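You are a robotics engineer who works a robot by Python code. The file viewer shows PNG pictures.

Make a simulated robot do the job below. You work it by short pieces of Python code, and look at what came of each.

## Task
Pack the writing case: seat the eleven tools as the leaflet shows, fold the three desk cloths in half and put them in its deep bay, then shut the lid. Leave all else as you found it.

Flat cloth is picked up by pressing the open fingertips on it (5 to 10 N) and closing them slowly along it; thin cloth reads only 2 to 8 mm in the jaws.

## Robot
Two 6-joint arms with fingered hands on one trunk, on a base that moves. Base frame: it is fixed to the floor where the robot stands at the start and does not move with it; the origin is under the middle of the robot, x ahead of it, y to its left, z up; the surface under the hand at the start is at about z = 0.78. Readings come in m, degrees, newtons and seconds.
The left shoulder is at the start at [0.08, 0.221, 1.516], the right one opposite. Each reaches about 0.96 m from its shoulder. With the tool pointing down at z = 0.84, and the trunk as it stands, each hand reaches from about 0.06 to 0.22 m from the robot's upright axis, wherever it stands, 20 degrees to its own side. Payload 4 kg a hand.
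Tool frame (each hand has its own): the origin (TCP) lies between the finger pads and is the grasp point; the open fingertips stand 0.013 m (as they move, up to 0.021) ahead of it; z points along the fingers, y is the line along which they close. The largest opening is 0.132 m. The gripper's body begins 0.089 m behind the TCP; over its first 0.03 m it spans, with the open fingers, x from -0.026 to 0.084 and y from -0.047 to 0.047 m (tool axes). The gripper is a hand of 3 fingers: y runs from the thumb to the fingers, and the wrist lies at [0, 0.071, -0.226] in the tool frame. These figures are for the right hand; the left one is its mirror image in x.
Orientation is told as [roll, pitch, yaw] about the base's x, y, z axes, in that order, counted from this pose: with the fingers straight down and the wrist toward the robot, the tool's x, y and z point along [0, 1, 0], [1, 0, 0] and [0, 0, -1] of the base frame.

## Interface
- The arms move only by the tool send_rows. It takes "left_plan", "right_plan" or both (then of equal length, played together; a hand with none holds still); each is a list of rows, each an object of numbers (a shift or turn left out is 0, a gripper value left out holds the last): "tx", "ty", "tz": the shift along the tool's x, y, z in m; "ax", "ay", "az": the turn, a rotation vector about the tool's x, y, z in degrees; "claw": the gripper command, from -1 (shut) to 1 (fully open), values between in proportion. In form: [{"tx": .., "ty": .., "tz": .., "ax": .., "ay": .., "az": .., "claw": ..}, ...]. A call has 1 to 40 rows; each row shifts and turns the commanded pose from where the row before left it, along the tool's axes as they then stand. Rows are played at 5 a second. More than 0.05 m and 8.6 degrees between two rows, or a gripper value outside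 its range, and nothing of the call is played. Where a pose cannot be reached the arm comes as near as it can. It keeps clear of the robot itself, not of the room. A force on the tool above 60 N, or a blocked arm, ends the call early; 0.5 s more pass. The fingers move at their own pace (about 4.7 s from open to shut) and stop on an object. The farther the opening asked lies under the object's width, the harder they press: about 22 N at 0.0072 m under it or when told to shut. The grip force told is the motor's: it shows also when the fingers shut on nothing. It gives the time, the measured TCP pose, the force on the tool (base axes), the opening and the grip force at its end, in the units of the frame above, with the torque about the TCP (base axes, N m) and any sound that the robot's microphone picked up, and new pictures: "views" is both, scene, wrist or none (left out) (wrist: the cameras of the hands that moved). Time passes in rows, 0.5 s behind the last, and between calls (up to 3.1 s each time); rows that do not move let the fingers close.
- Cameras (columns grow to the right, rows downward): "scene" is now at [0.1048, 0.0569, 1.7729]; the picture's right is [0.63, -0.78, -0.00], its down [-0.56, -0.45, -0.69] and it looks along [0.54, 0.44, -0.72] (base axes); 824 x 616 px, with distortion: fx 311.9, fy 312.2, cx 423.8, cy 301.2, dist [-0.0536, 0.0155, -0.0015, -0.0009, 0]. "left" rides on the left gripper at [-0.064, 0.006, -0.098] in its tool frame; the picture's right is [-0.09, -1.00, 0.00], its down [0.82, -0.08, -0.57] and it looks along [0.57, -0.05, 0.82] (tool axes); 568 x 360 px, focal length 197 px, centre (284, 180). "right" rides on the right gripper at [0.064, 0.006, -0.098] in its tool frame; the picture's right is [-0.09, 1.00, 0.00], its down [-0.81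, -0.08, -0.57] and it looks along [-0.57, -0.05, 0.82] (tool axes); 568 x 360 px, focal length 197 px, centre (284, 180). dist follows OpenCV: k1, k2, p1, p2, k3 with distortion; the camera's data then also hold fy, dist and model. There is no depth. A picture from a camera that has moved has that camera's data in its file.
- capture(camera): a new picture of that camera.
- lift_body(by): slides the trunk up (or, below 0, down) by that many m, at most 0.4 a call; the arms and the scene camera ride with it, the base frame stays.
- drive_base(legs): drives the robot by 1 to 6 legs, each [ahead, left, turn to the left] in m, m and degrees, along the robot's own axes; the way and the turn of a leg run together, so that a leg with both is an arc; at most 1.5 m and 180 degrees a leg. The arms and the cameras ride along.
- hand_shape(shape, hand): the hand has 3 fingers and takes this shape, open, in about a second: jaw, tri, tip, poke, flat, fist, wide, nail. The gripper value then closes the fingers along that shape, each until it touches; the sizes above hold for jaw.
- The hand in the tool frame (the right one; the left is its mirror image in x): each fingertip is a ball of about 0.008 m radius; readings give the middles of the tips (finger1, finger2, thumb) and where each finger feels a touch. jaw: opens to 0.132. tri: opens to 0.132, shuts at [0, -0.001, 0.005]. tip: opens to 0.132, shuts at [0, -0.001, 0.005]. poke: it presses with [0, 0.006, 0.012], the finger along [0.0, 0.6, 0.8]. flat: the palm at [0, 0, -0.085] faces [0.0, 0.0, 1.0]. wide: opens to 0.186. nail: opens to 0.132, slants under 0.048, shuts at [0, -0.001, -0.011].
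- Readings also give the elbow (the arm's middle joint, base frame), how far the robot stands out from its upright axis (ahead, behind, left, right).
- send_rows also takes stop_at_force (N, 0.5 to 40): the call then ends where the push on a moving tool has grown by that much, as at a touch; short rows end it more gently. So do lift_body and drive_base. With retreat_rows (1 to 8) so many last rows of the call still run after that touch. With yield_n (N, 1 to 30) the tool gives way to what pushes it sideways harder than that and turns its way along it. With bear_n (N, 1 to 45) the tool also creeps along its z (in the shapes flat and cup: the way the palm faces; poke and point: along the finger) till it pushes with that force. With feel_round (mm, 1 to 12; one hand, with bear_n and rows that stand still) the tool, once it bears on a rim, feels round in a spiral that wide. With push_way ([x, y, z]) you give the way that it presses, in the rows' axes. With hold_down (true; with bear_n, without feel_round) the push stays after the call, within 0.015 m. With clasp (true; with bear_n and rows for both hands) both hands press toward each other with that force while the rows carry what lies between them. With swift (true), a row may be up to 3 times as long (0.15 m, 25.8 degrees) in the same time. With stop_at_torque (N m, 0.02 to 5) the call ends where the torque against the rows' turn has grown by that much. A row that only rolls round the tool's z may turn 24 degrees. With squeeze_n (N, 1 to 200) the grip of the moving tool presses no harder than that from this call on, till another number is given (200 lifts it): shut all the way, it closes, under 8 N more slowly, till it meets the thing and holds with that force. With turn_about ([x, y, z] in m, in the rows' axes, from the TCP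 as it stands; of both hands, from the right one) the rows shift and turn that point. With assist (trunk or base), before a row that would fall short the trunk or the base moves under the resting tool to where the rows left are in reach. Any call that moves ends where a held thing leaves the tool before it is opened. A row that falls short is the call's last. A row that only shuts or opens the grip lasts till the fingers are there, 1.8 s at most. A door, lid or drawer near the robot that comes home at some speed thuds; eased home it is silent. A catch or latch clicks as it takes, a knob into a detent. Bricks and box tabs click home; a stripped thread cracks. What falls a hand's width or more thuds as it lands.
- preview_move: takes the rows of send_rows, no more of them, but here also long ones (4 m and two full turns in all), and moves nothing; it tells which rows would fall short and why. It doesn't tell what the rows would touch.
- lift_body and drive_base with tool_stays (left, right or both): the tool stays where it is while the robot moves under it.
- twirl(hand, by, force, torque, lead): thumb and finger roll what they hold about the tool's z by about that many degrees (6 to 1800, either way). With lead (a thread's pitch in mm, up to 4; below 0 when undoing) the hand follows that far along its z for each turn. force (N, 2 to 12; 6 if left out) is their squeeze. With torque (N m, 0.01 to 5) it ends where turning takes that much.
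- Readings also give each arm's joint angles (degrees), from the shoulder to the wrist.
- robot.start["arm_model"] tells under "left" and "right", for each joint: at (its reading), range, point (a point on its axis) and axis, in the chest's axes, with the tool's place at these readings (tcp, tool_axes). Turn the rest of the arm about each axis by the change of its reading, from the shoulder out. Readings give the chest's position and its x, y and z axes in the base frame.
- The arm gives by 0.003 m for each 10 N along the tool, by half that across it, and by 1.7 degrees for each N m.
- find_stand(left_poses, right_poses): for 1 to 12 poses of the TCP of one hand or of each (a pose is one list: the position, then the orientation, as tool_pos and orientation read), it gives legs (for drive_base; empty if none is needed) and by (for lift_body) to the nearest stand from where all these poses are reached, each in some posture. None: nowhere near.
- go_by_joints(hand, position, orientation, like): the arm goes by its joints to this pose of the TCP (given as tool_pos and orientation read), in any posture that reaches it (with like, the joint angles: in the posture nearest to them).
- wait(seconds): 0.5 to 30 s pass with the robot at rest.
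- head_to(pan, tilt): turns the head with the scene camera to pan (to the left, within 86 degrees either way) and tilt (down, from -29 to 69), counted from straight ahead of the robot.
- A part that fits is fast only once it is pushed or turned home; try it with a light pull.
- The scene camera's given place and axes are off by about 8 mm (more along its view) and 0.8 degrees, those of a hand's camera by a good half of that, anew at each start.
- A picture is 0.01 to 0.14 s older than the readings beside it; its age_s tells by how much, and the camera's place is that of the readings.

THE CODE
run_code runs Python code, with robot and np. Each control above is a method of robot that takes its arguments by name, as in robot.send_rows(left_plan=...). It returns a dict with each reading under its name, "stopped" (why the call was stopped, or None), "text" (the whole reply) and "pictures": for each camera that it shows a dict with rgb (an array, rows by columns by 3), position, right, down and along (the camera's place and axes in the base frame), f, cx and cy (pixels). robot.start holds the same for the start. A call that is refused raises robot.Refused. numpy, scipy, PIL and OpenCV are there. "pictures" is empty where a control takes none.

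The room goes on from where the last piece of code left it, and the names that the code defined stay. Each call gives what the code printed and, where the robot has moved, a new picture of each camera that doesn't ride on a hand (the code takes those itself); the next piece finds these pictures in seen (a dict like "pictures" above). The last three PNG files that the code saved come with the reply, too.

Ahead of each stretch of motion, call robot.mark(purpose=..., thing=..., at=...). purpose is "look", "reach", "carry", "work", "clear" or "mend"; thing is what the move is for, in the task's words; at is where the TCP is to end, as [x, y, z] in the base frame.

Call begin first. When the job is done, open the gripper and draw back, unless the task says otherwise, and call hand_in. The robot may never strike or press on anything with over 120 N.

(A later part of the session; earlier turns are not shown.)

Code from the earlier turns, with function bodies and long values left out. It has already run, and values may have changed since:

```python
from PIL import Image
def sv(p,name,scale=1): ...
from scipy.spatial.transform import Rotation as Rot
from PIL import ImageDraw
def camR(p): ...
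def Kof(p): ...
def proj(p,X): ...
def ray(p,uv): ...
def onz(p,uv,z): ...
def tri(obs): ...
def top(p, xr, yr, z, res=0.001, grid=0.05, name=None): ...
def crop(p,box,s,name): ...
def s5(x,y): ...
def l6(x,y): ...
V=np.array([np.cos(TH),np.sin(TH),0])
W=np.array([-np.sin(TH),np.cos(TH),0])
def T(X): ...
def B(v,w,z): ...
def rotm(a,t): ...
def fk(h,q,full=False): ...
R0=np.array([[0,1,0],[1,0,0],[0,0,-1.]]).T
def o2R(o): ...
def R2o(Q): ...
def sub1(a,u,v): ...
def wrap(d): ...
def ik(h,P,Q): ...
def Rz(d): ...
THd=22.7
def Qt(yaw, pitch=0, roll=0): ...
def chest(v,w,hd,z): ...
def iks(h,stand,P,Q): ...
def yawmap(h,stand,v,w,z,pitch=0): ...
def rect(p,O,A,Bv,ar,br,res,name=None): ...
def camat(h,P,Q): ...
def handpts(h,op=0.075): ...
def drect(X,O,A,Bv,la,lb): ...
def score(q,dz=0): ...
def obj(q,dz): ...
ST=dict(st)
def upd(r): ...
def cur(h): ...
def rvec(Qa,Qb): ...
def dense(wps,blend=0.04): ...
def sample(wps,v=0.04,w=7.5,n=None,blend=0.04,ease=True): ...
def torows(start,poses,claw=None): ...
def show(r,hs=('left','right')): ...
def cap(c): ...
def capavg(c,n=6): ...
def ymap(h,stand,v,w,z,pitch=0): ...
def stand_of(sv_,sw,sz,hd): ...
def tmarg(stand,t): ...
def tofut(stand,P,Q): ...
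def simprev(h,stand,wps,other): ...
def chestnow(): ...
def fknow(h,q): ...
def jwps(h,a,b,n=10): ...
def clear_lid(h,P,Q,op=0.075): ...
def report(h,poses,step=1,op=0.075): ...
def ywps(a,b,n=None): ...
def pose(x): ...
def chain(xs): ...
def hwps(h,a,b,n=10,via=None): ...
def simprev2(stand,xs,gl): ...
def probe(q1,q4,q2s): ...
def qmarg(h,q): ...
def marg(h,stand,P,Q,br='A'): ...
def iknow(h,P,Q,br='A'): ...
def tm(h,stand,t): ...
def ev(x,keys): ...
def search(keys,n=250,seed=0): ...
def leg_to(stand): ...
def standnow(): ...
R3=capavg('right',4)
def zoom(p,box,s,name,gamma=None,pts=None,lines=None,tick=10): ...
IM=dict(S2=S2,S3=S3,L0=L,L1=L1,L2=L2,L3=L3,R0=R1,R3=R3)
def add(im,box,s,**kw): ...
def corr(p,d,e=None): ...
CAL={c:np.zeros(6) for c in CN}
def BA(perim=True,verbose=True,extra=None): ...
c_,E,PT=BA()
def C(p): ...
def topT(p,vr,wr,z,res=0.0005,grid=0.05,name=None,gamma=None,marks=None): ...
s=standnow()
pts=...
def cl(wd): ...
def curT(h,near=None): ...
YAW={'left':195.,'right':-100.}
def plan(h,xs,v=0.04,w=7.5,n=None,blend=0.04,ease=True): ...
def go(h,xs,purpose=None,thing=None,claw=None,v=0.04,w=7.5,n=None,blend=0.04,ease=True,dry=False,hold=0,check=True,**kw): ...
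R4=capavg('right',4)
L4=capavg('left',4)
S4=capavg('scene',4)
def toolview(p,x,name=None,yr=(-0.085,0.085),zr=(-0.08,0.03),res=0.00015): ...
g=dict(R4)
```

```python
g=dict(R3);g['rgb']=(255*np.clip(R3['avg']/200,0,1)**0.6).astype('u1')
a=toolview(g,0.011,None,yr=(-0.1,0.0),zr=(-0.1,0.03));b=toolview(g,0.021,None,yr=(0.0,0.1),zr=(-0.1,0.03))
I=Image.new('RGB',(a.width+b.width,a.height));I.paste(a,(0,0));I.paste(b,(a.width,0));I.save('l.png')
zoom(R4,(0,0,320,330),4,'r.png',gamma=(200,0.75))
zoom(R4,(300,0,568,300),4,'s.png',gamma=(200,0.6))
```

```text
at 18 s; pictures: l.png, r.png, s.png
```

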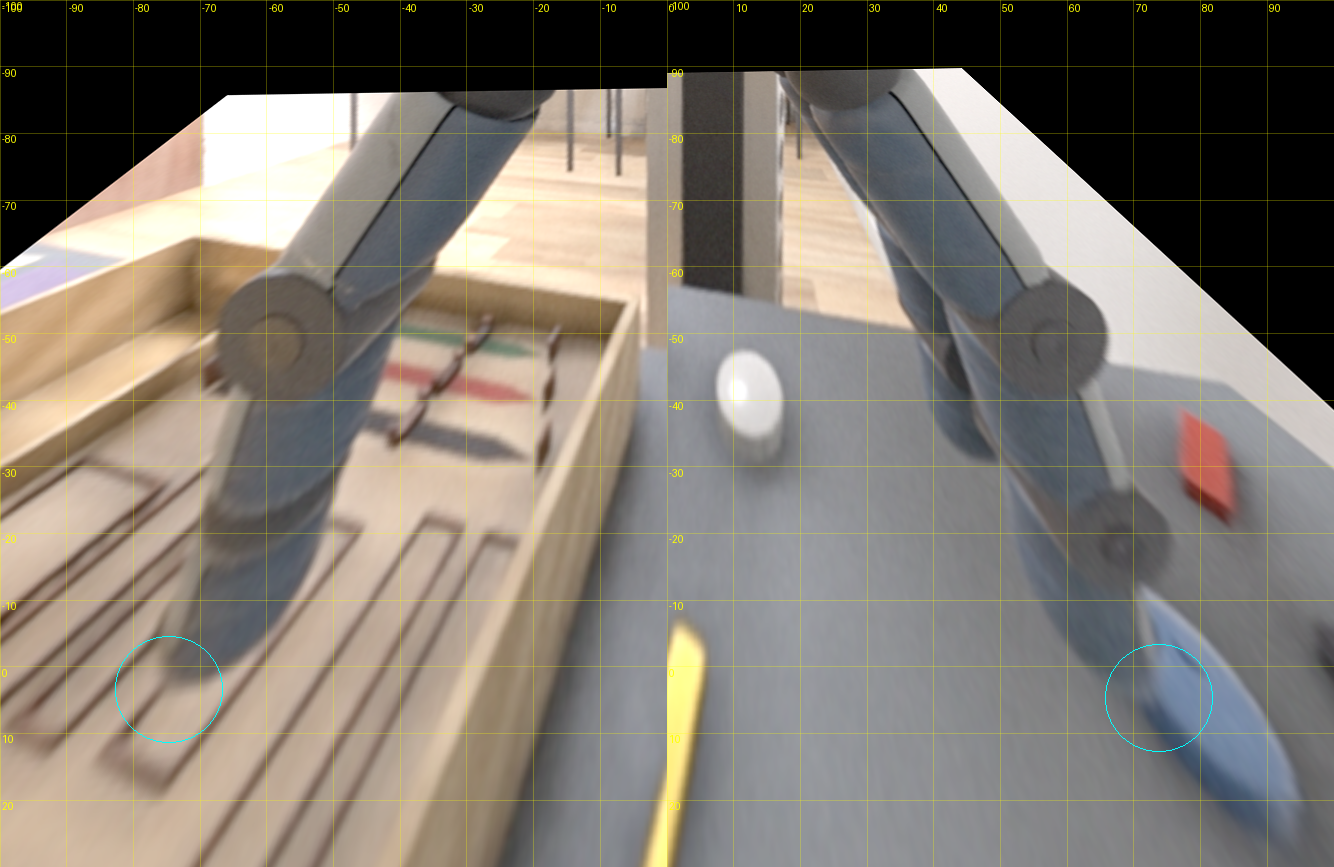

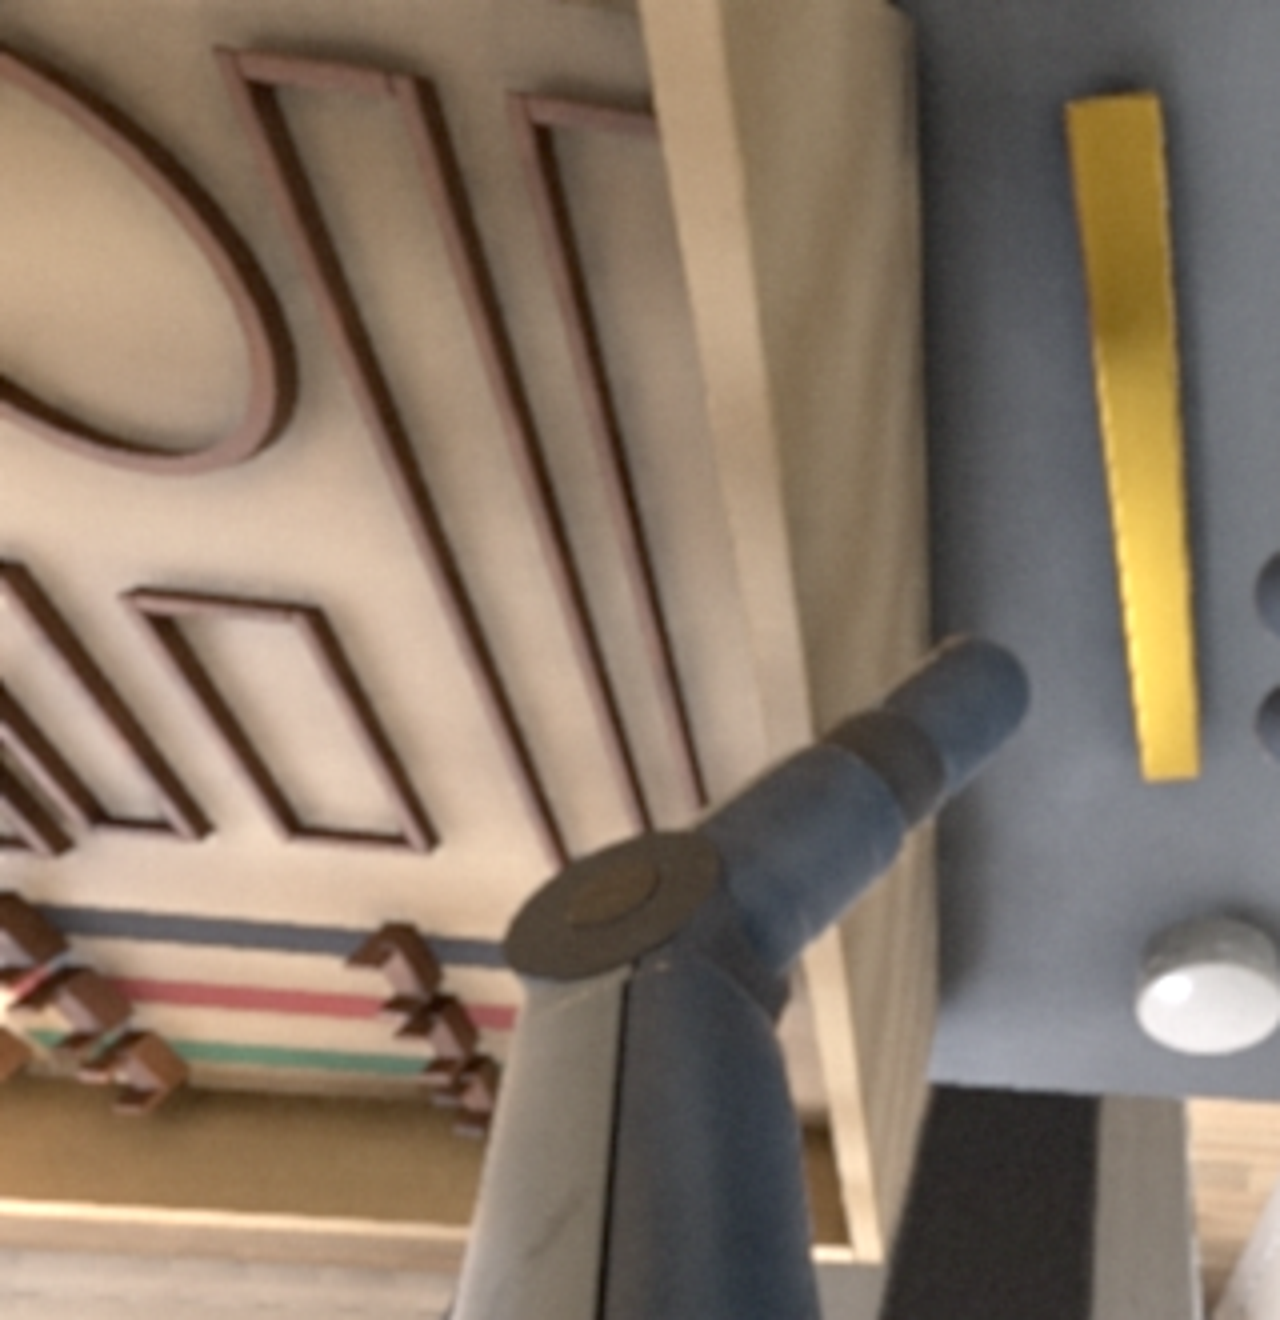

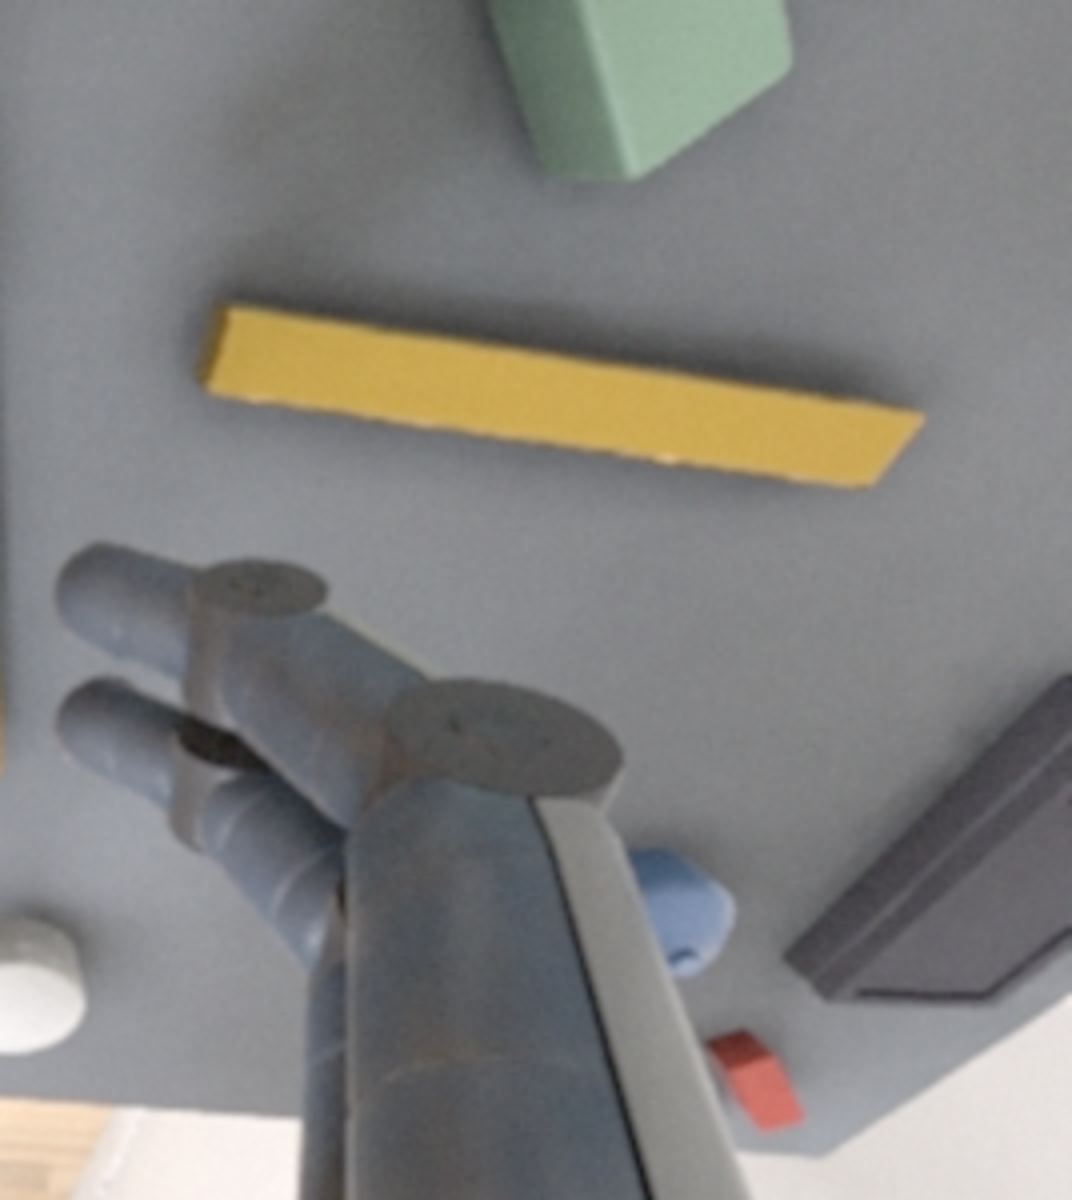

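```python
add('R4',(0,0),4,bLFL=(245,70),bLFR=(415,90),bRFL=(528,110),gnFL=(143,603),gnFR=(310,615),gnNR=(425,842),gnNL=(290,835),rdNR=(203,830),rdNL=(95,825),
   b2FL=(1066,102),b2FR=(1159,92),b2NR=(1199,778),b2NL=(1143,781),cFRb=(912,15),cNRt=(882,1262),white=(1208,1008))
add('R4',(300,0),4,b1FL=(229,306),b1NL=(208,393),b1FR=(925,413),b1NR=(872,487),tabNR=(826,1158))
c_,E,PT=BA();CAL.update(c_)
print({k:T(X).tolist() for k,X in PT.items()})
SEAT={}
for k in ('st','bk','rd','gn','bL','bR'):
    c4=np.array([T(PT[k+s]) for s in ('FL','FR','NR','NL')]);SEAT[k]=dict(v=c4[:,0].mean(),w=c4[:,1].mean(),l=c4[:2,0].mean()-c4[2:,0].mean(),b=c4[[0,3],1].mean()-c4[1:3,1].mean())
    print(k,{a:round(b,4) for a,b in SEAT[k].items()},c4[:,2].mean())
topT(C('R4'),(0.66,0.83),(0.09,0.30),0.8315,0.00017,0.01,'r.png',gamma=(200,0.75))
topT(C('L2'),(0.63,0.83),(0.13,0.30),0.8315,0.00017,0.01,'l.png',gamma=(200,0.75))
```

```text
scene [-4.11  5.46 13.54  1.   -0.36 -0.07] +- [3.06 3.51 2.51 0.19 0.16 0.13]
left [-1.37 -0.09  5.56  0.35  0.02  0.45] +- [0.98 1.2  1.42 0.1  0.1  0.11]
right [-2.43  0.45 -0.48 -0.2   0.3   0.16] +- [0.74 1.54 1.31 0.15 0.12 0.12]
L0 [-0.17 -0.33  0.   -0.03  0.01  0.02] rms 0.44
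L1 [-0.08  0.15  0.07  0.02  0.    0.01] rms 0.10
L2 [0.09 0.11 0.08 0.05 0.01 0.03] rms 0.38
L3 [ 0.1   0.07 -0.07 -0.02 -0.03 -0.04] rms 0.51
R0 [-0.09 -0.14  0.   -0.02  0.01 -0.  ] rms 0.11
R3 [ 0.21  0.54 -0.1   0.03 -0.05  0.  ] rms 0.41
R4 [-0.22 -0.38  0.09 -0.02  0.05  0.01] rms 0.22
S2 [-0.04 -0.01 -0.14 -0.01  0.03  0.03] rms 0.35
S3 [ 0.    0.06  0.19  0.03 -0.04 -0.03] rms 0.24
[('R3', 'bRFL', array([-0.6,  1.3])), ('R3', 'tipG', array([1.4, 0.5])), ('L2', 'gnFR', array([-1.4,  0.9])), ('L2', 'bLFR', array([-1.1,  0.8])), ('L3', 'gnNR', array([-0.6, -1. ])), ('L3', 'tipR', array([-0.7,  1.3])), ('L0', 'cFRb', array([-1.3, -0.7]))]
{'b1FL': [0.7911, 0.0458, 0.7916], 'b1FR': [0.7902, -0.1054, 0.7909], 'b1NL': [0.7753, 0.0453, 0.7931], 'b1NR': [0.775, -0.1049, 0.7924], 'b2FL': [0.8135, 0.1185, 0.7923], 'b2FR': [0.8168, 0.1029, 0.7924], 'b2NL': [0.6661, 0.0857, 0.7927], 'b2NR': [0.67, 0.0702, 0.7934], 'bLFL': [0.8014, 0.2232, 0.8303], 'bLFR': [0.8022, 0.2024, 0.8294], 'bLNL': [0.6466, 0.224, 0.8296], 'bLNR': [0.6465, 0.2027, 0.83], 'bRFL': [0.8017, 0.1875, 0.8296], 'bRFR': [0.8047, 0.166, 0.8279], 'bRNL': [0.6467, 0.1872, 0.8299], 'bRNR': [0.6474, 0.1655, 0.8292], 'bkFL': [0.7279, 0.3685, 0.8302], 'bkFR': [0.7292, 0.3402, 0.8308], 'bkNL': [0.6442, 0.3677, 0.8307], 'bkNR': [0.6438, 0.3396, 0.829], 'cFLt': [0.8253, 0.6366, 0.853], 'cFRb': [0.8228, 0.1481, 0.7761], 'cFRt': [0.8232, 0.1498, 0.855], 'cNLt': [0.5271, 0.6329, 0.8616], 'cNRt': [0.5277, 0.1474, 0.8627], 'gnFL': [0.7155, 0.2822, 0.8306], 'gnFR': [0.7163, 0.253, 0.8299], 'gnNL': [0.6553, 0.2831, 0.8309], 'gnNR': [0.6563, 0.2537, 0.8303], 'hingeR': [0.8242, 0.2421, 0.8611], 'isFL': [0.7337, -0.2124, 0.791], 'isFR': [0.7393, -0.2665, 0.8005], 'isNR': [0.6209, -0.2792, 0.7992], 'leafBR': [0.85, 0.0638, 0.7831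], 'leafTR': [1.0083, 0.0663, 1.039], 'lidTL': [0.8855, 0.6377, 1.1498], 'lidTR': [0.8896, 0.1511, 1.1464], 'purNR': [0.5081, 0.6632, 0.779], 'rG': [0.8951, -0.0542, 0.7964], 'rK': [0.9749, -0.0246, 0.7977], 'rR': [0.9351, -0.0395, 0.7971], 'rdFL': [0.7187, 0.3253, 0.8307], 'rdFR': [0.7188, 0.3042, 0.831], 'rdNL': [0.6527, 0.3258, 0.8311], 'rdNR': [0.6535, 0.3038, 0.83], 'stFL': [0.7864, 0.4443, 0.831], 'stFR': [0.7865, 0.3808, 0.8301], 'stNL': [0.6616, 0.4437, 0.8308], 'stNR': [0.6624, 0.3802, 0.8301], 'tabFL': [1.2064, 1.214, 0.7665], 'tabFR': [1.2091, -0.3546, 0.7733], 'tabNR': [0.4854, -0.3504, 0.7781], 'tipG': [0.5549, 0.2165, 0.8315], 'tipK': [0.6136, 0.1842, 0.8268], 'tipR': [0.5843, 0.2007, 0.8299], 'white': [0.5767, 0.051, 0.7996]}
st {'v': np.float64(0.7242), 'w': np.float64(0.4122), 'l': np.float64(0.1245), 'b': np.float64(0.0635)} 0.8304999999999999
bk {'v': np.float64(0.6863), 'w': np.float64(0.354), 'l': np.float64(0.0846), 'b': np.float64(0.0282)} 0.8301750000000001
rd {'v': np.float64(0.6859), 'w': np.float64(0.3148), 'l': np.float64(0.0656), 'b': np.float64(0.0215)} 0.8307
gn {'v': np.float64(0.6858), 'w': np.float64(0.268), 'l': np.float64(0.0601), 'b': np.float64(0.0293)} 0.830425
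bL {'v': np.float64(0.7242), 'w': np.float64(0.2131), 'l': np.float64(0.1553), 'b': np.float64(0.0211)} 0.829825
bR {'v': np.float64(0.7251), 'w': np.float64(0.1766), 'l': np.float64(0.1561), 'b': np.float64(0.0216)} 0.8291499999999999
at 18 s; pictures: r.png, l.png
```

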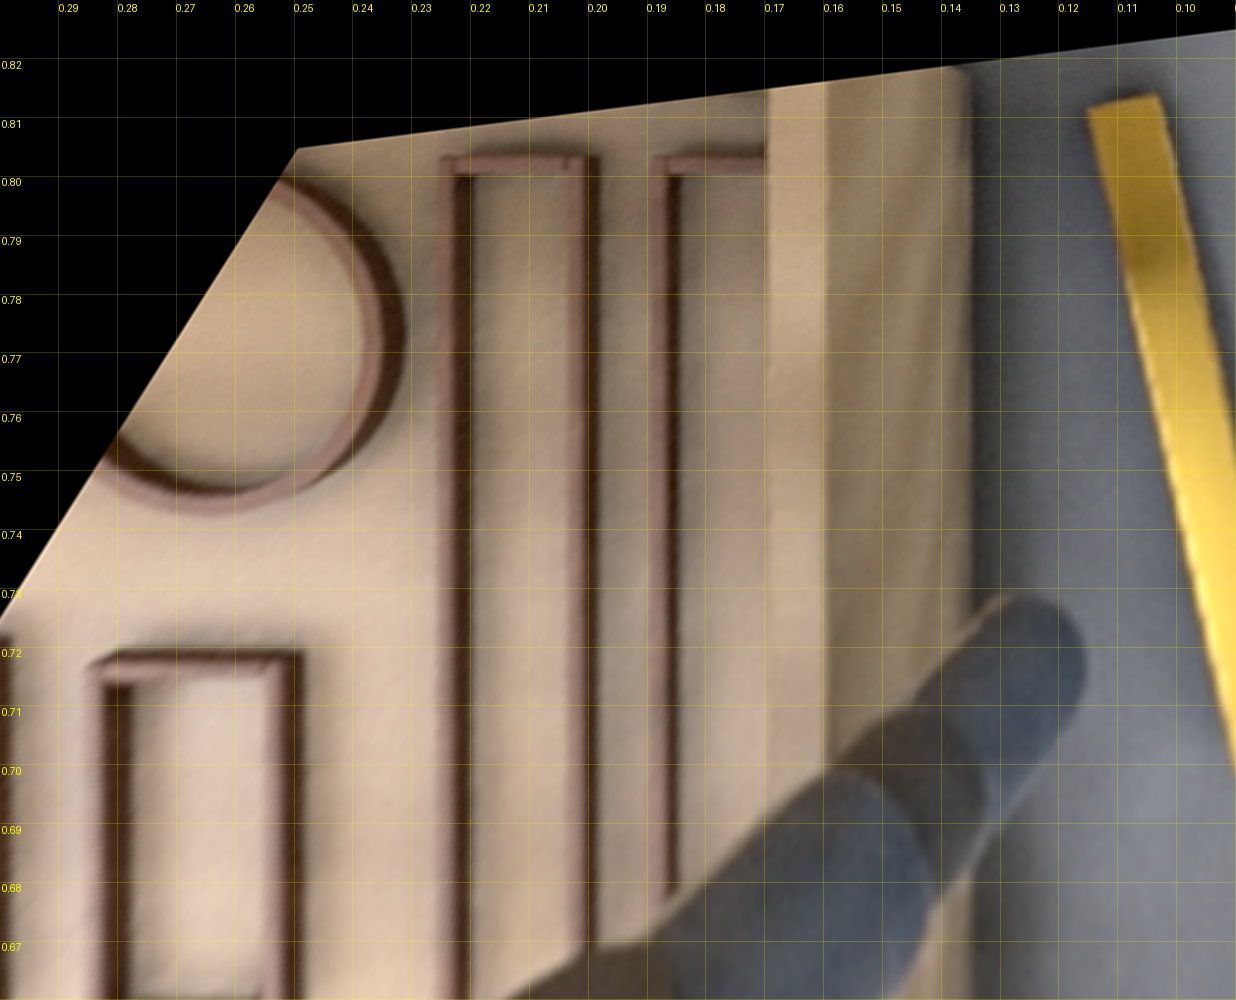

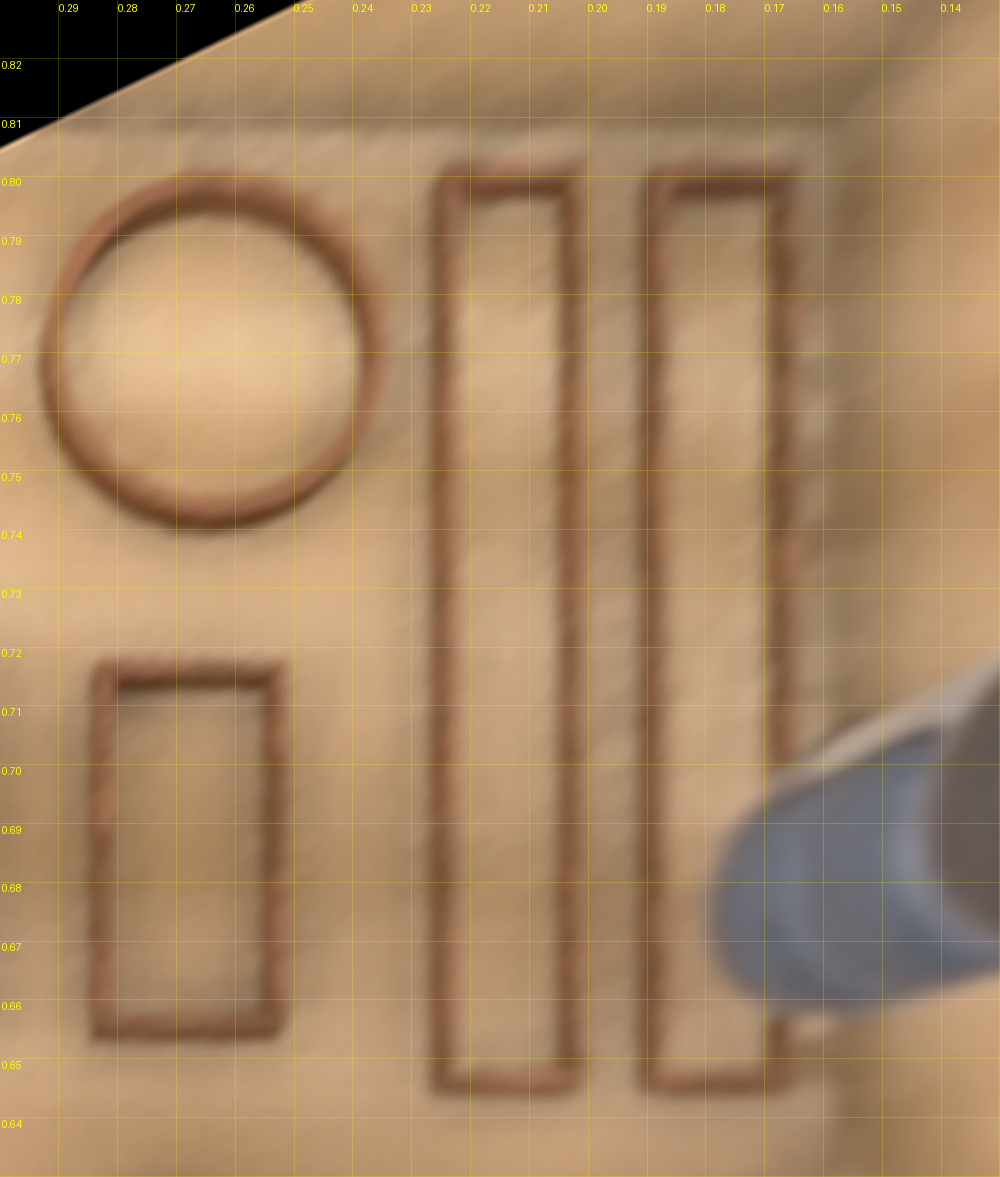

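```python
def X6(v,w,z,yaw,tx=0,ty=0):
    Q=Qt(yaw)@rotm([1,0,0],np.radians(tx))@rotm([0,1,0],np.radians(ty));M=Rz(-THd)@Q@R0.T
    p,r_,y=Rot.from_matrix(M).as_euler('YXZ',degrees=True)
    return np.array([v,w,z,yaw+wrap(y-yaw),p,r_])
def dirs(a): a=np.radians(a);return np.array([np.cos(a),np.sin(a)]),np.array([-np.sin(a),np.cos(a)])
b2=np.array([T(PT['b2'+k]) for k in('FL','FR','NR','NL')]);b2c=b2[:,:2].mean(0);d=(b2[:2].mean(0)-b2[2:].mean(0));b2a=np.degrees(np.arctan2(d[1],d[0]));print(b2c,b2a,np.hypot(*d[:2]))
al,lf=dirs(b2a);g=b2c-0.008*al-0.007*lf
r=go('right',[X6(*g,0.84,b2a-90,3),X6(*g,0.802,b2a-90,3)],'reach','first paperweight',v=0.012,stop_at_force=6)
if not r['stopped']: r=go('right',[X6(*g,0.789,b2a-90,3)],v=0.002,ease=False,stop_at_force=3.5)
print(r['right_fingertips'])
R5=capavg('right',3);zoom(C(R5),(0,0,568,360),2.5,'r.png',gamma=(200,0.75),pts=np.array([X for k,X in PT.items()]))
```

```text
[0.7416   0.094325] 12.55148849012616 0.15070160085413825
t=21.2 stopped=None
  right [0.7346 0.0854 0.8021] ori(tab) [ -0.2   2.9 -77.4] F [-0.2 -1.   0.1] w 0.0336 g 0.2 q [-1.0, -2.9, 0.0, 70.7, 45.1, -74.0, 74.6]
   > right joints allow a turn about the tool's z of: [70.0, -270.0]
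t=22.9 stopped=stopped in row 6 (right hand): the force on the tool changed by as much as was asked; the commanded pose now lies on the row's line, as far along as the tool got
  right [0.7359 0.0857 0.7961] ori(tab) [ -0.2   2.8 -77.4] F [ 0.1 -0.5  0.2] w 0.0336 g 0.0 q [-1.0, -2.3, 0.0, 68.9, 45.3, -73.1, 73.8]
   > right joints allow a turn about the tool's z of: [70.0, -270.0]
   > stopped in row 6 (right hand): the force on the tool changed by as much as was asked; the commanded pose now lies on the row's line, as far along as the tool got
[[0.012, 0.025, 0.005], [-0.012, 0.0251, 0.0052], [0.0005, -0.0266, 0.0049]]
at 23 s; pictures: scene, r.png
```

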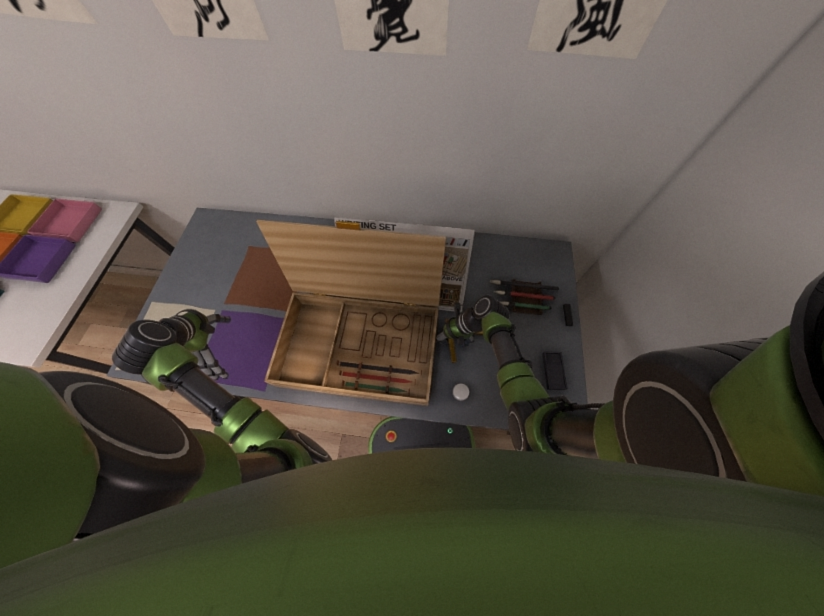

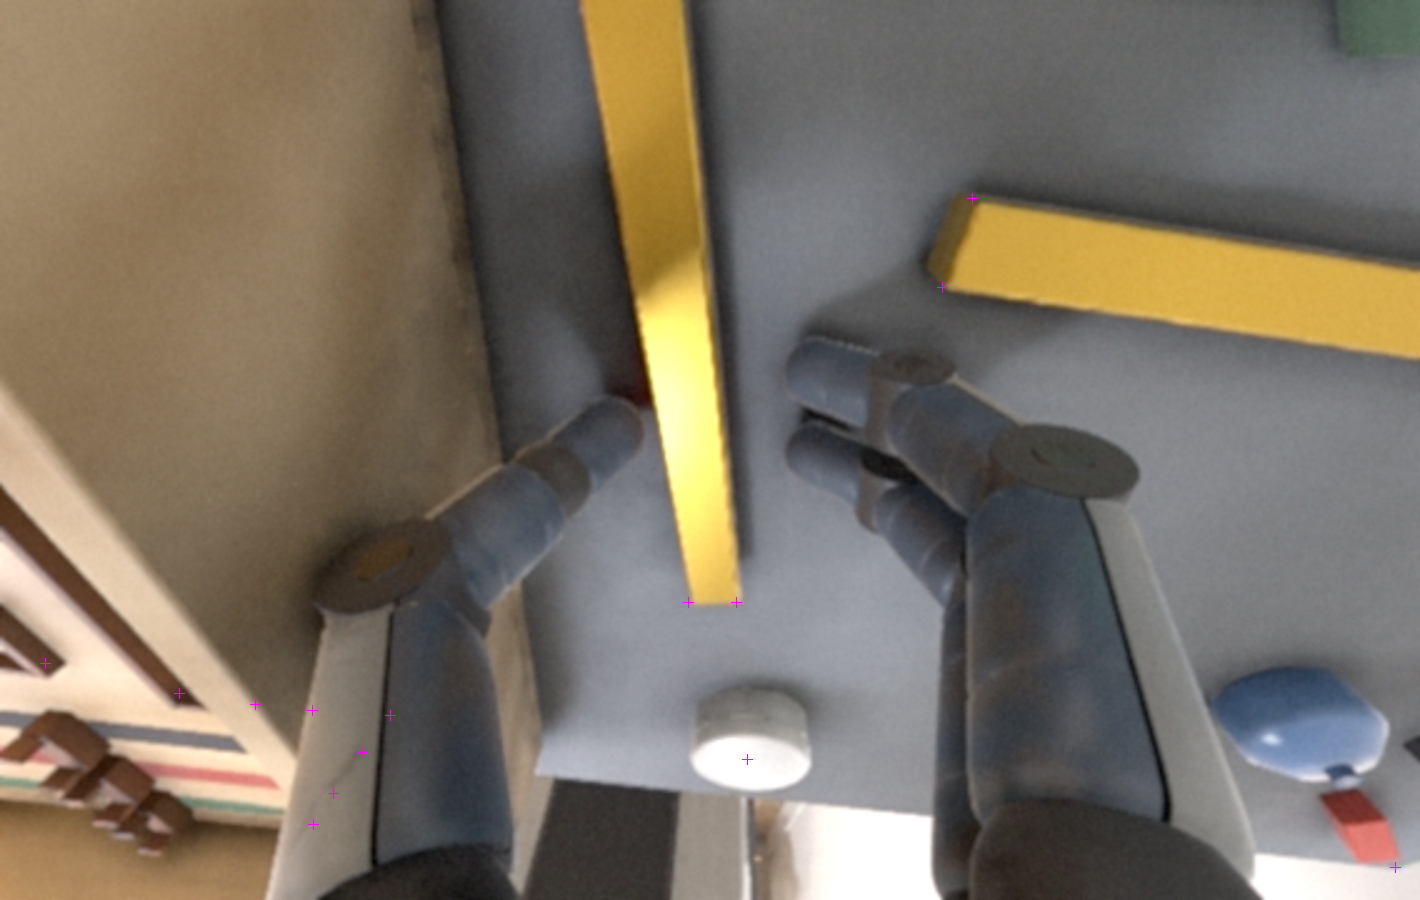

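```python
IM['R5']=R5
zoom(R5,(350,60,420,130),12,'r.png',gamma=(200,0.6))
zoom(R5,(470,250,568,360),10,'l.png',gamma=(220,0.8))
zoom(R5,(200,220,340,330),8,'s.png',gamma=(255,1))
```

```text
at 23 s; pictures: r.png, l.png, s.png
```

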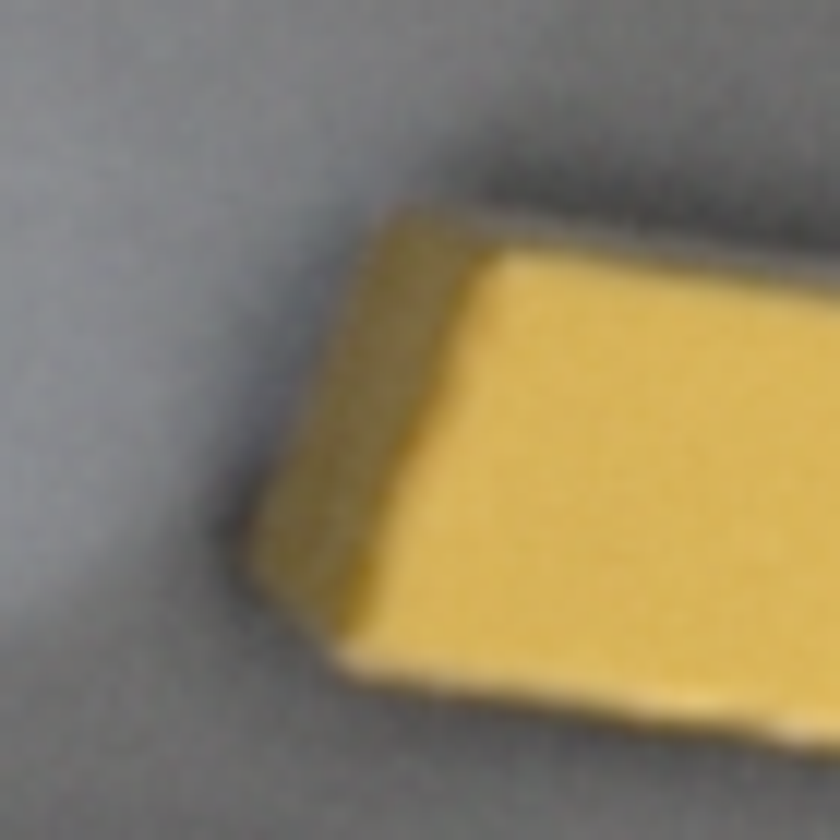

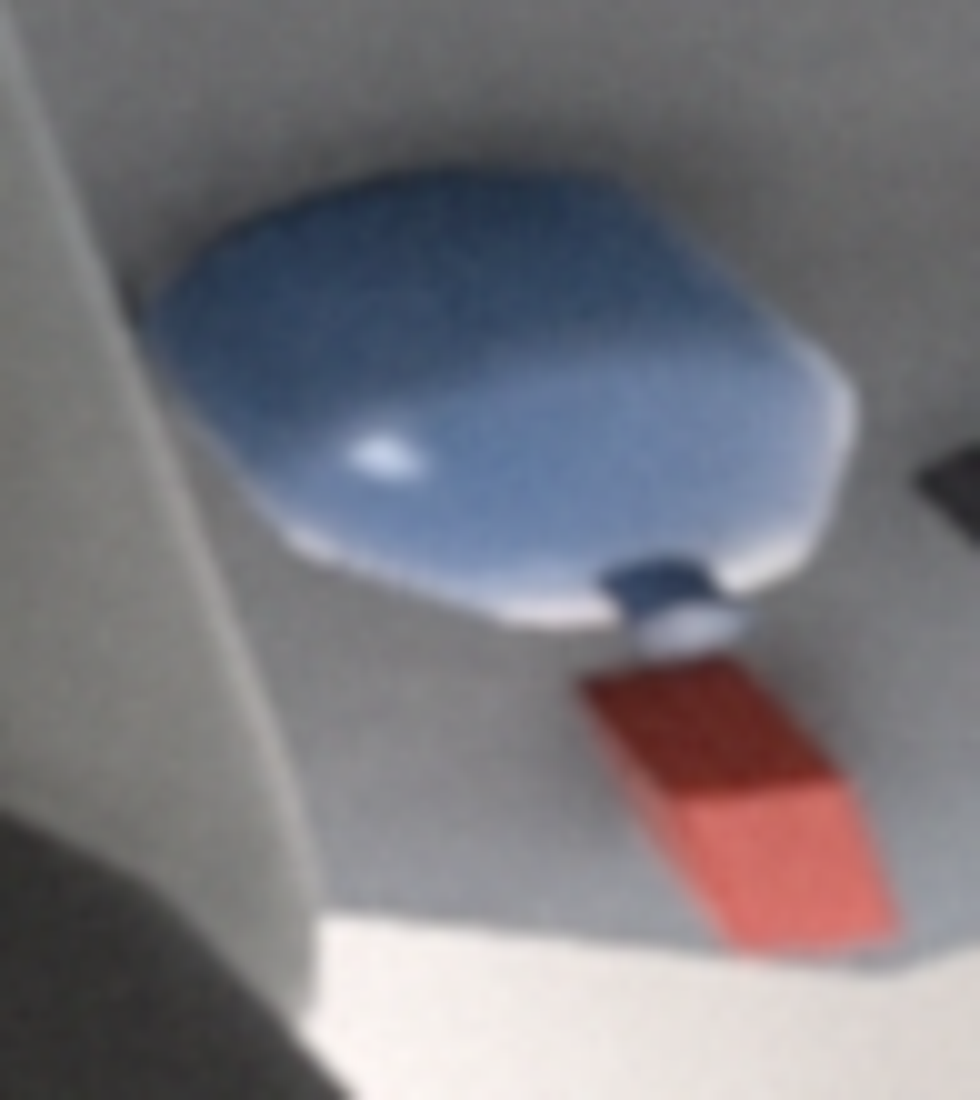

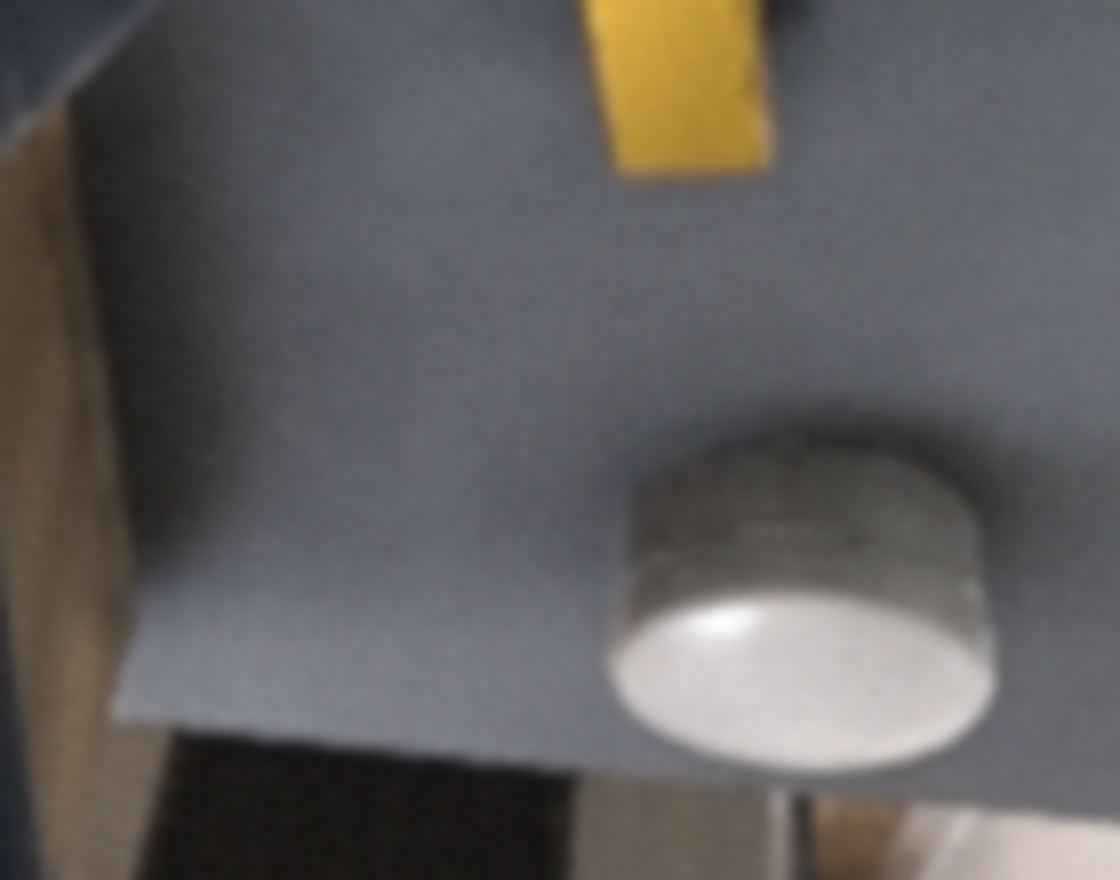

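```python
add('R5',(350,60),12,b1FL=(488,243),b1NL=(335,668))
add('R5',(200,220),8,b2NL=(616,178),b2NR=(774,174),white=(803,680))
add('R5',(470,250),10,tabNR=(890,975))
c_,E,PT=BA();CAL.update(c_)
print({k:T(X).tolist() for k,X in PT.items() if k[:2] in('b1','b2','wh','ta','bL','bR','cF','cN')})
def zbelow(p,uv,X):
    zs=np.arange(0.74,0.9,0.0002);e=np.linalg.norm(proj(p,np.c_[np.tile(X[:2],(len(zs),1)),zs])-uv,axis=1);i=np.nanargmin(e);return round(zs[i],4),round(e[i],2)
p=C('R5')
print('bar bottom',zbelow(p,(350+400/12,60+200/12),PT['b1FL']),zbelow(p,(350+240/12,60+555/12),PT['b1NL']))
wc=T(PT['white']);print('white bottom',zbelow(p,(200+815/8,220+432/8),B(wc[0]+0.0255,wc[1]+0.004,0)),'top',zbelow(p,(200+803/8,220+592/8),B(wc[0]+0.0255,wc[1]+0.004,0)))
print('red bottom',T(onz(p,[(470+578/10,250+682/10),(470+735/10,250+657/10)],0.78)))
X=onz(p,[(470+578/10,250+682/10),(470+735/10,250+657/10)],0.78);print(zbelow(p,(470+675/10,250+795/10),X[0]),zbelow(p,(470+850/10,250+778/10),X[1]))
X,e=tri([(p,(470+692/10,250+632/10)),(C('R0'),(698/2,184/2)),(C('R4'),(300+684/4,965/4))]);print('nub',T(X),e)
```

```text
scene [-4.02  4.93 14.12  1.03 -0.36 -0.07] +- [3.05 3.49 2.45 0.19 0.16 0.13]
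left [-1.05 -0.2   5.63  0.37  0.05  0.46] +- [0.97 1.17 1.4  0.1  0.1  0.11]
right [-2.94  0.2  -0.4  -0.18  0.26  0.11] +- [0.69 1.49 1.28 0.14 0.12 0.12]
L0 [-0.18 -0.37  0.05 -0.04  0.02  0.02] rms 0.44
L1 [-0.05  0.15  0.02  0.02 -0.    0.01] rms 0.10
L2 [0.1  0.14 0.05 0.06 0.02 0.03] rms 0.38
L3 [ 0.08  0.07 -0.03 -0.02 -0.02 -0.04] rms 0.51
R0 [-0.01 -0.07 -0.03 -0.01  0.   -0.  ] rms 0.10
R3 [ 0.41  0.65 -0.08  0.04 -0.06  0.01] rms 0.41
R4 [ 0.05 -0.28  0.11  0.    0.04  0.03] rms 0.25
R5 [-0.57 -0.28 -0.   -0.04  0.02 -0.03] rms 0.18
S2 [-0.04 -0.01 -0.14 -0.01  0.03  0.03] rms 0.35
S3 [-0.    0.06  0.19  0.03 -0.04 -0.03] rms 0.24
[('R3', 'bRFL', array([-0.6,  1.4])), ('R3', 'tipG', array([1.4, 0.5])), ('L2', 'gnFR', array([-1.4,  0.9])), ('L2', 'bLFR', array([-1.1,  0.8])), ('L3', 'gnNR', array([-0.6, -1. ])), ('L3', 'tipR', array([-0.7,  1.3])), ('L0', 'cFRb', array([-1.3, -0.7]))]
{'b1FL': [0.7911, 0.0458, 0.7912], 'b1FR': [0.7901, -0.1054, 0.7908], 'b1NL': [0.7751, 0.0456, 0.7923], 'b1NR': [0.7749, -0.1049, 0.7924], 'b2FL': [0.8134, 0.1185, 0.7921], 'b2FR': [0.8167, 0.103, 0.7922], 'b2NL': [0.6662, 0.0856, 0.7931], 'b2NR': [0.6701, 0.07, 0.7933], 'bLFL': [0.8014, 0.2231, 0.8303], 'bLFR': [0.8021, 0.2023, 0.8294], 'bLNL': [0.6467, 0.2239, 0.8297], 'bLNR': [0.6466, 0.2027, 0.8301], 'bRFL': [0.8017, 0.1875, 0.8296], 'bRFR': [0.8047, 0.1659, 0.8278], 'bRNL': [0.6468, 0.1872, 0.83], 'bRNR': [0.6475, 0.1654, 0.8292], 'cFLt': [0.8253, 0.6362, 0.8529], 'cFRb': [0.8227, 0.1482, 0.7758], 'cFRt': [0.8232, 0.1499, 0.8548], 'cNLt': [0.5272, 0.6328, 0.8612], 'cNRt': [0.5279, 0.1475, 0.8627], 'tabFL': [1.206, 1.2133, 0.7663], 'tabFR': [1.2085, -0.3543, 0.7737], 'tabNR': [0.4853, -0.3501, 0.7786], 'white': [0.5768, 0.0509, 0.8001]}
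bar bottom (np.float64(0.7814), np.float64(0.5)) (np.float64(0.777), np.float64(1.38))
white bottom (np.float64(0.7812), np.float64(1.61)) top (np.float64(0.8012), np.float64(0.18))
red bottom [[ 0.5632 -0.2319  0.78  ]
 [ 0.5736 -0.2423  0.78  ]]
(np.float64(0.7916), np.float64(0.29)) (np.float64(0.7924), np.float64(0.52))
nub [ 0.6383 -0.144   0.8104] [array([-2. , -0.9]), array([0.6, 0. ]), array([0.4, 0.5])]
at 23 s; pictures: none, as the robot has not moved
```

```python
x=curT('right',-77);x[2]=0.7945;x[1]+=0.002
r=go('right',[x],'reach','first paperweight',claw=-1,n=3,hold=4)
print(r['right_fingertips'],[ (k,v) for k,v in r.items() if 'touch' in k])
R6=capavg('right',3);zoom(C(R6),(0,0,568,360),2.5,'r.png',gamma=(200,0.75))
```

```text
t=25.6 stopped=None
  right [0.7352 0.0864 0.7949] ori(tab) [  0.3   3.1 -77.4] F [ 0.3 -2.5  1.1] w 0.0128 g 22.2 q [-1.0, -2.4, 0.0, 68.7, 45.8, -72.7, 73.1]
   > left_mean force: [-0.26, 0.55, 0.63]
   > right_mean force: [1.24, -2.39, 0.91]
   > right_touch: [[0.0124, 0.0027, 0.0047], [-0.0117, 0.0042, 0.0061], [0.0001, -0.0132, 0.0031]]
   > right joints allow a turn about the tool's z of: [70.0, -270.0]
[[0.0129, 0.0087, 0.0053], [-0.012, 0.0075, 0.0048], [-0.0002, -0.0193, 0.0029]] [('right_touch', [[0.0124, 0.0027, 0.0047], [-0.0117, 0.0042, 0.0061], [0.0001, -0.0132, 0.0031]])]
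at 26 s; pictures: scene, r.png
```

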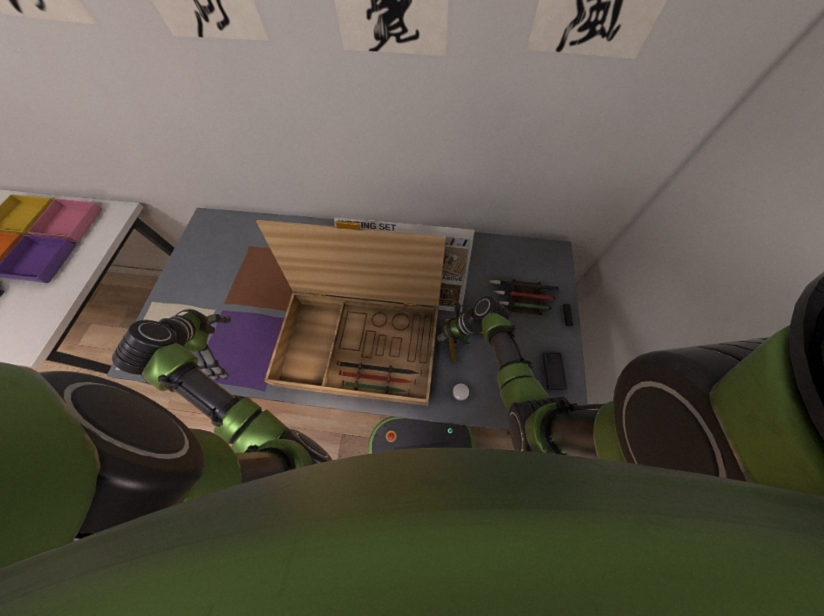

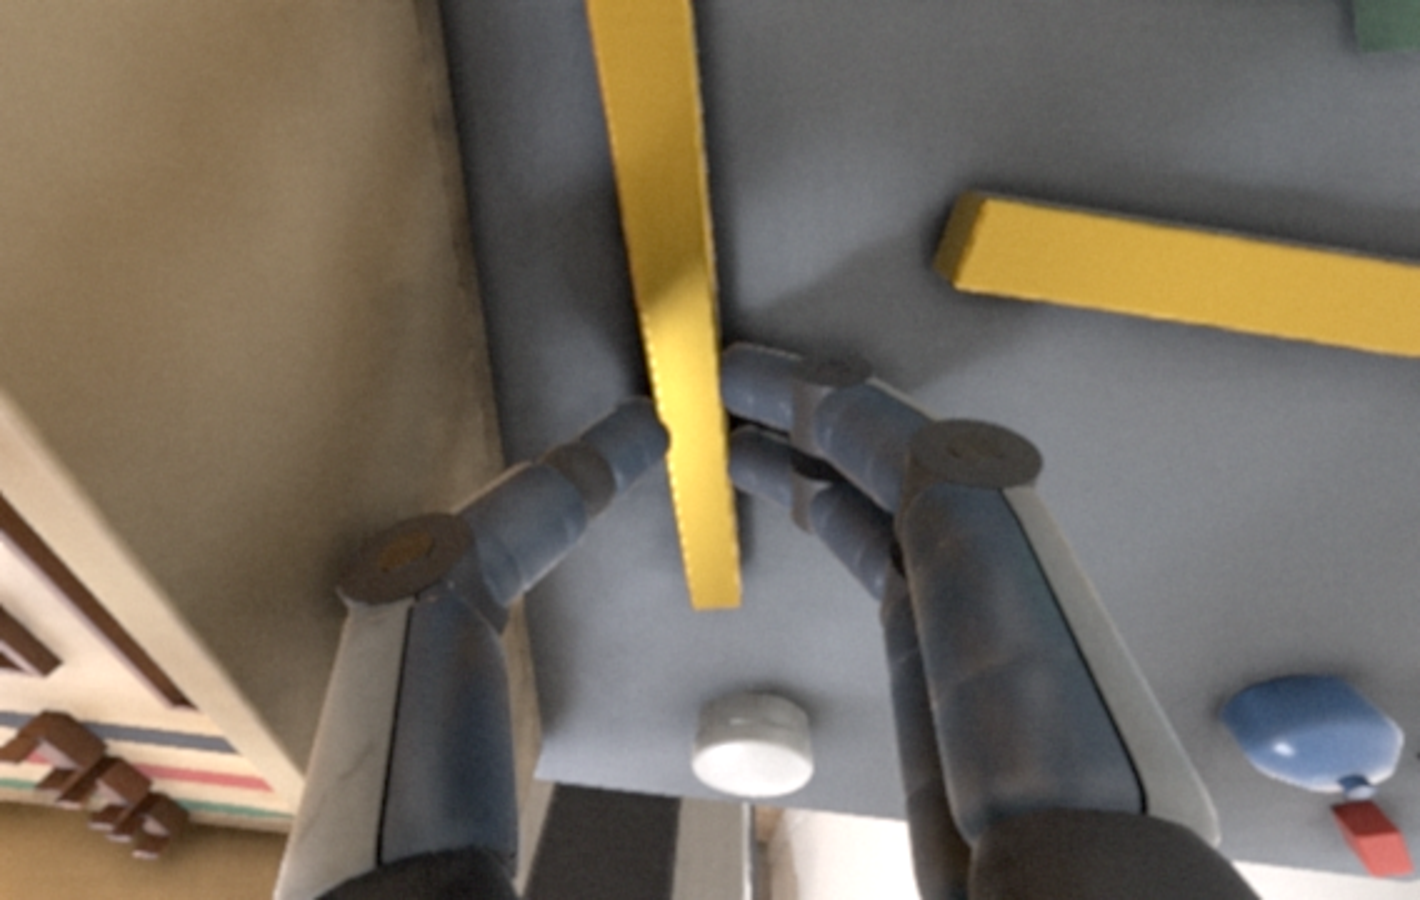

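```python
G6=cur('right');x=curT('right',-77)
x1=x.copy();x1[2]+=0.02;x1[1]-=0.002
r=go('right',[x1],'carry','first paperweight',v=0.008)
print(r['right_fingertips'],r.get('right_touch'))
R7=capavg('right',3);zoom(C(R7),(0,0,568,360),2.5,'r.png',gamma=(200,0.75))
```

```text
t=27.2 stopped=None
  right [0.7355 0.0853 0.8144] ori(tab) [  0.2   3.2 -77.4] F [-0.2 -0.5 -3.3] w 0.0128 g 21.4 q [-0.7, -4.0, 0.0, 74.1, 45.0, -75.5, 75.7]
   > right_touch: [[0.0118, 0.0031, 0.0045], [-0.0125, 0.0028, 0.0048], [0.0004, -0.0133, 0.0037]]
   > right joints allow a turn about the tool's z of: [70.0, -270.0]
[[0.0129, 0.0087, 0.0053], [-0.012, 0.0075, 0.0048], [-0.0002, -0.0193, 0.0029]] [[0.0118, 0.0031, 0.0045], [-0.0125, 0.0028, 0.0048], [0.0004, -0.0133, 0.0037]]
at 27 s; pictures: scene, r.png
```

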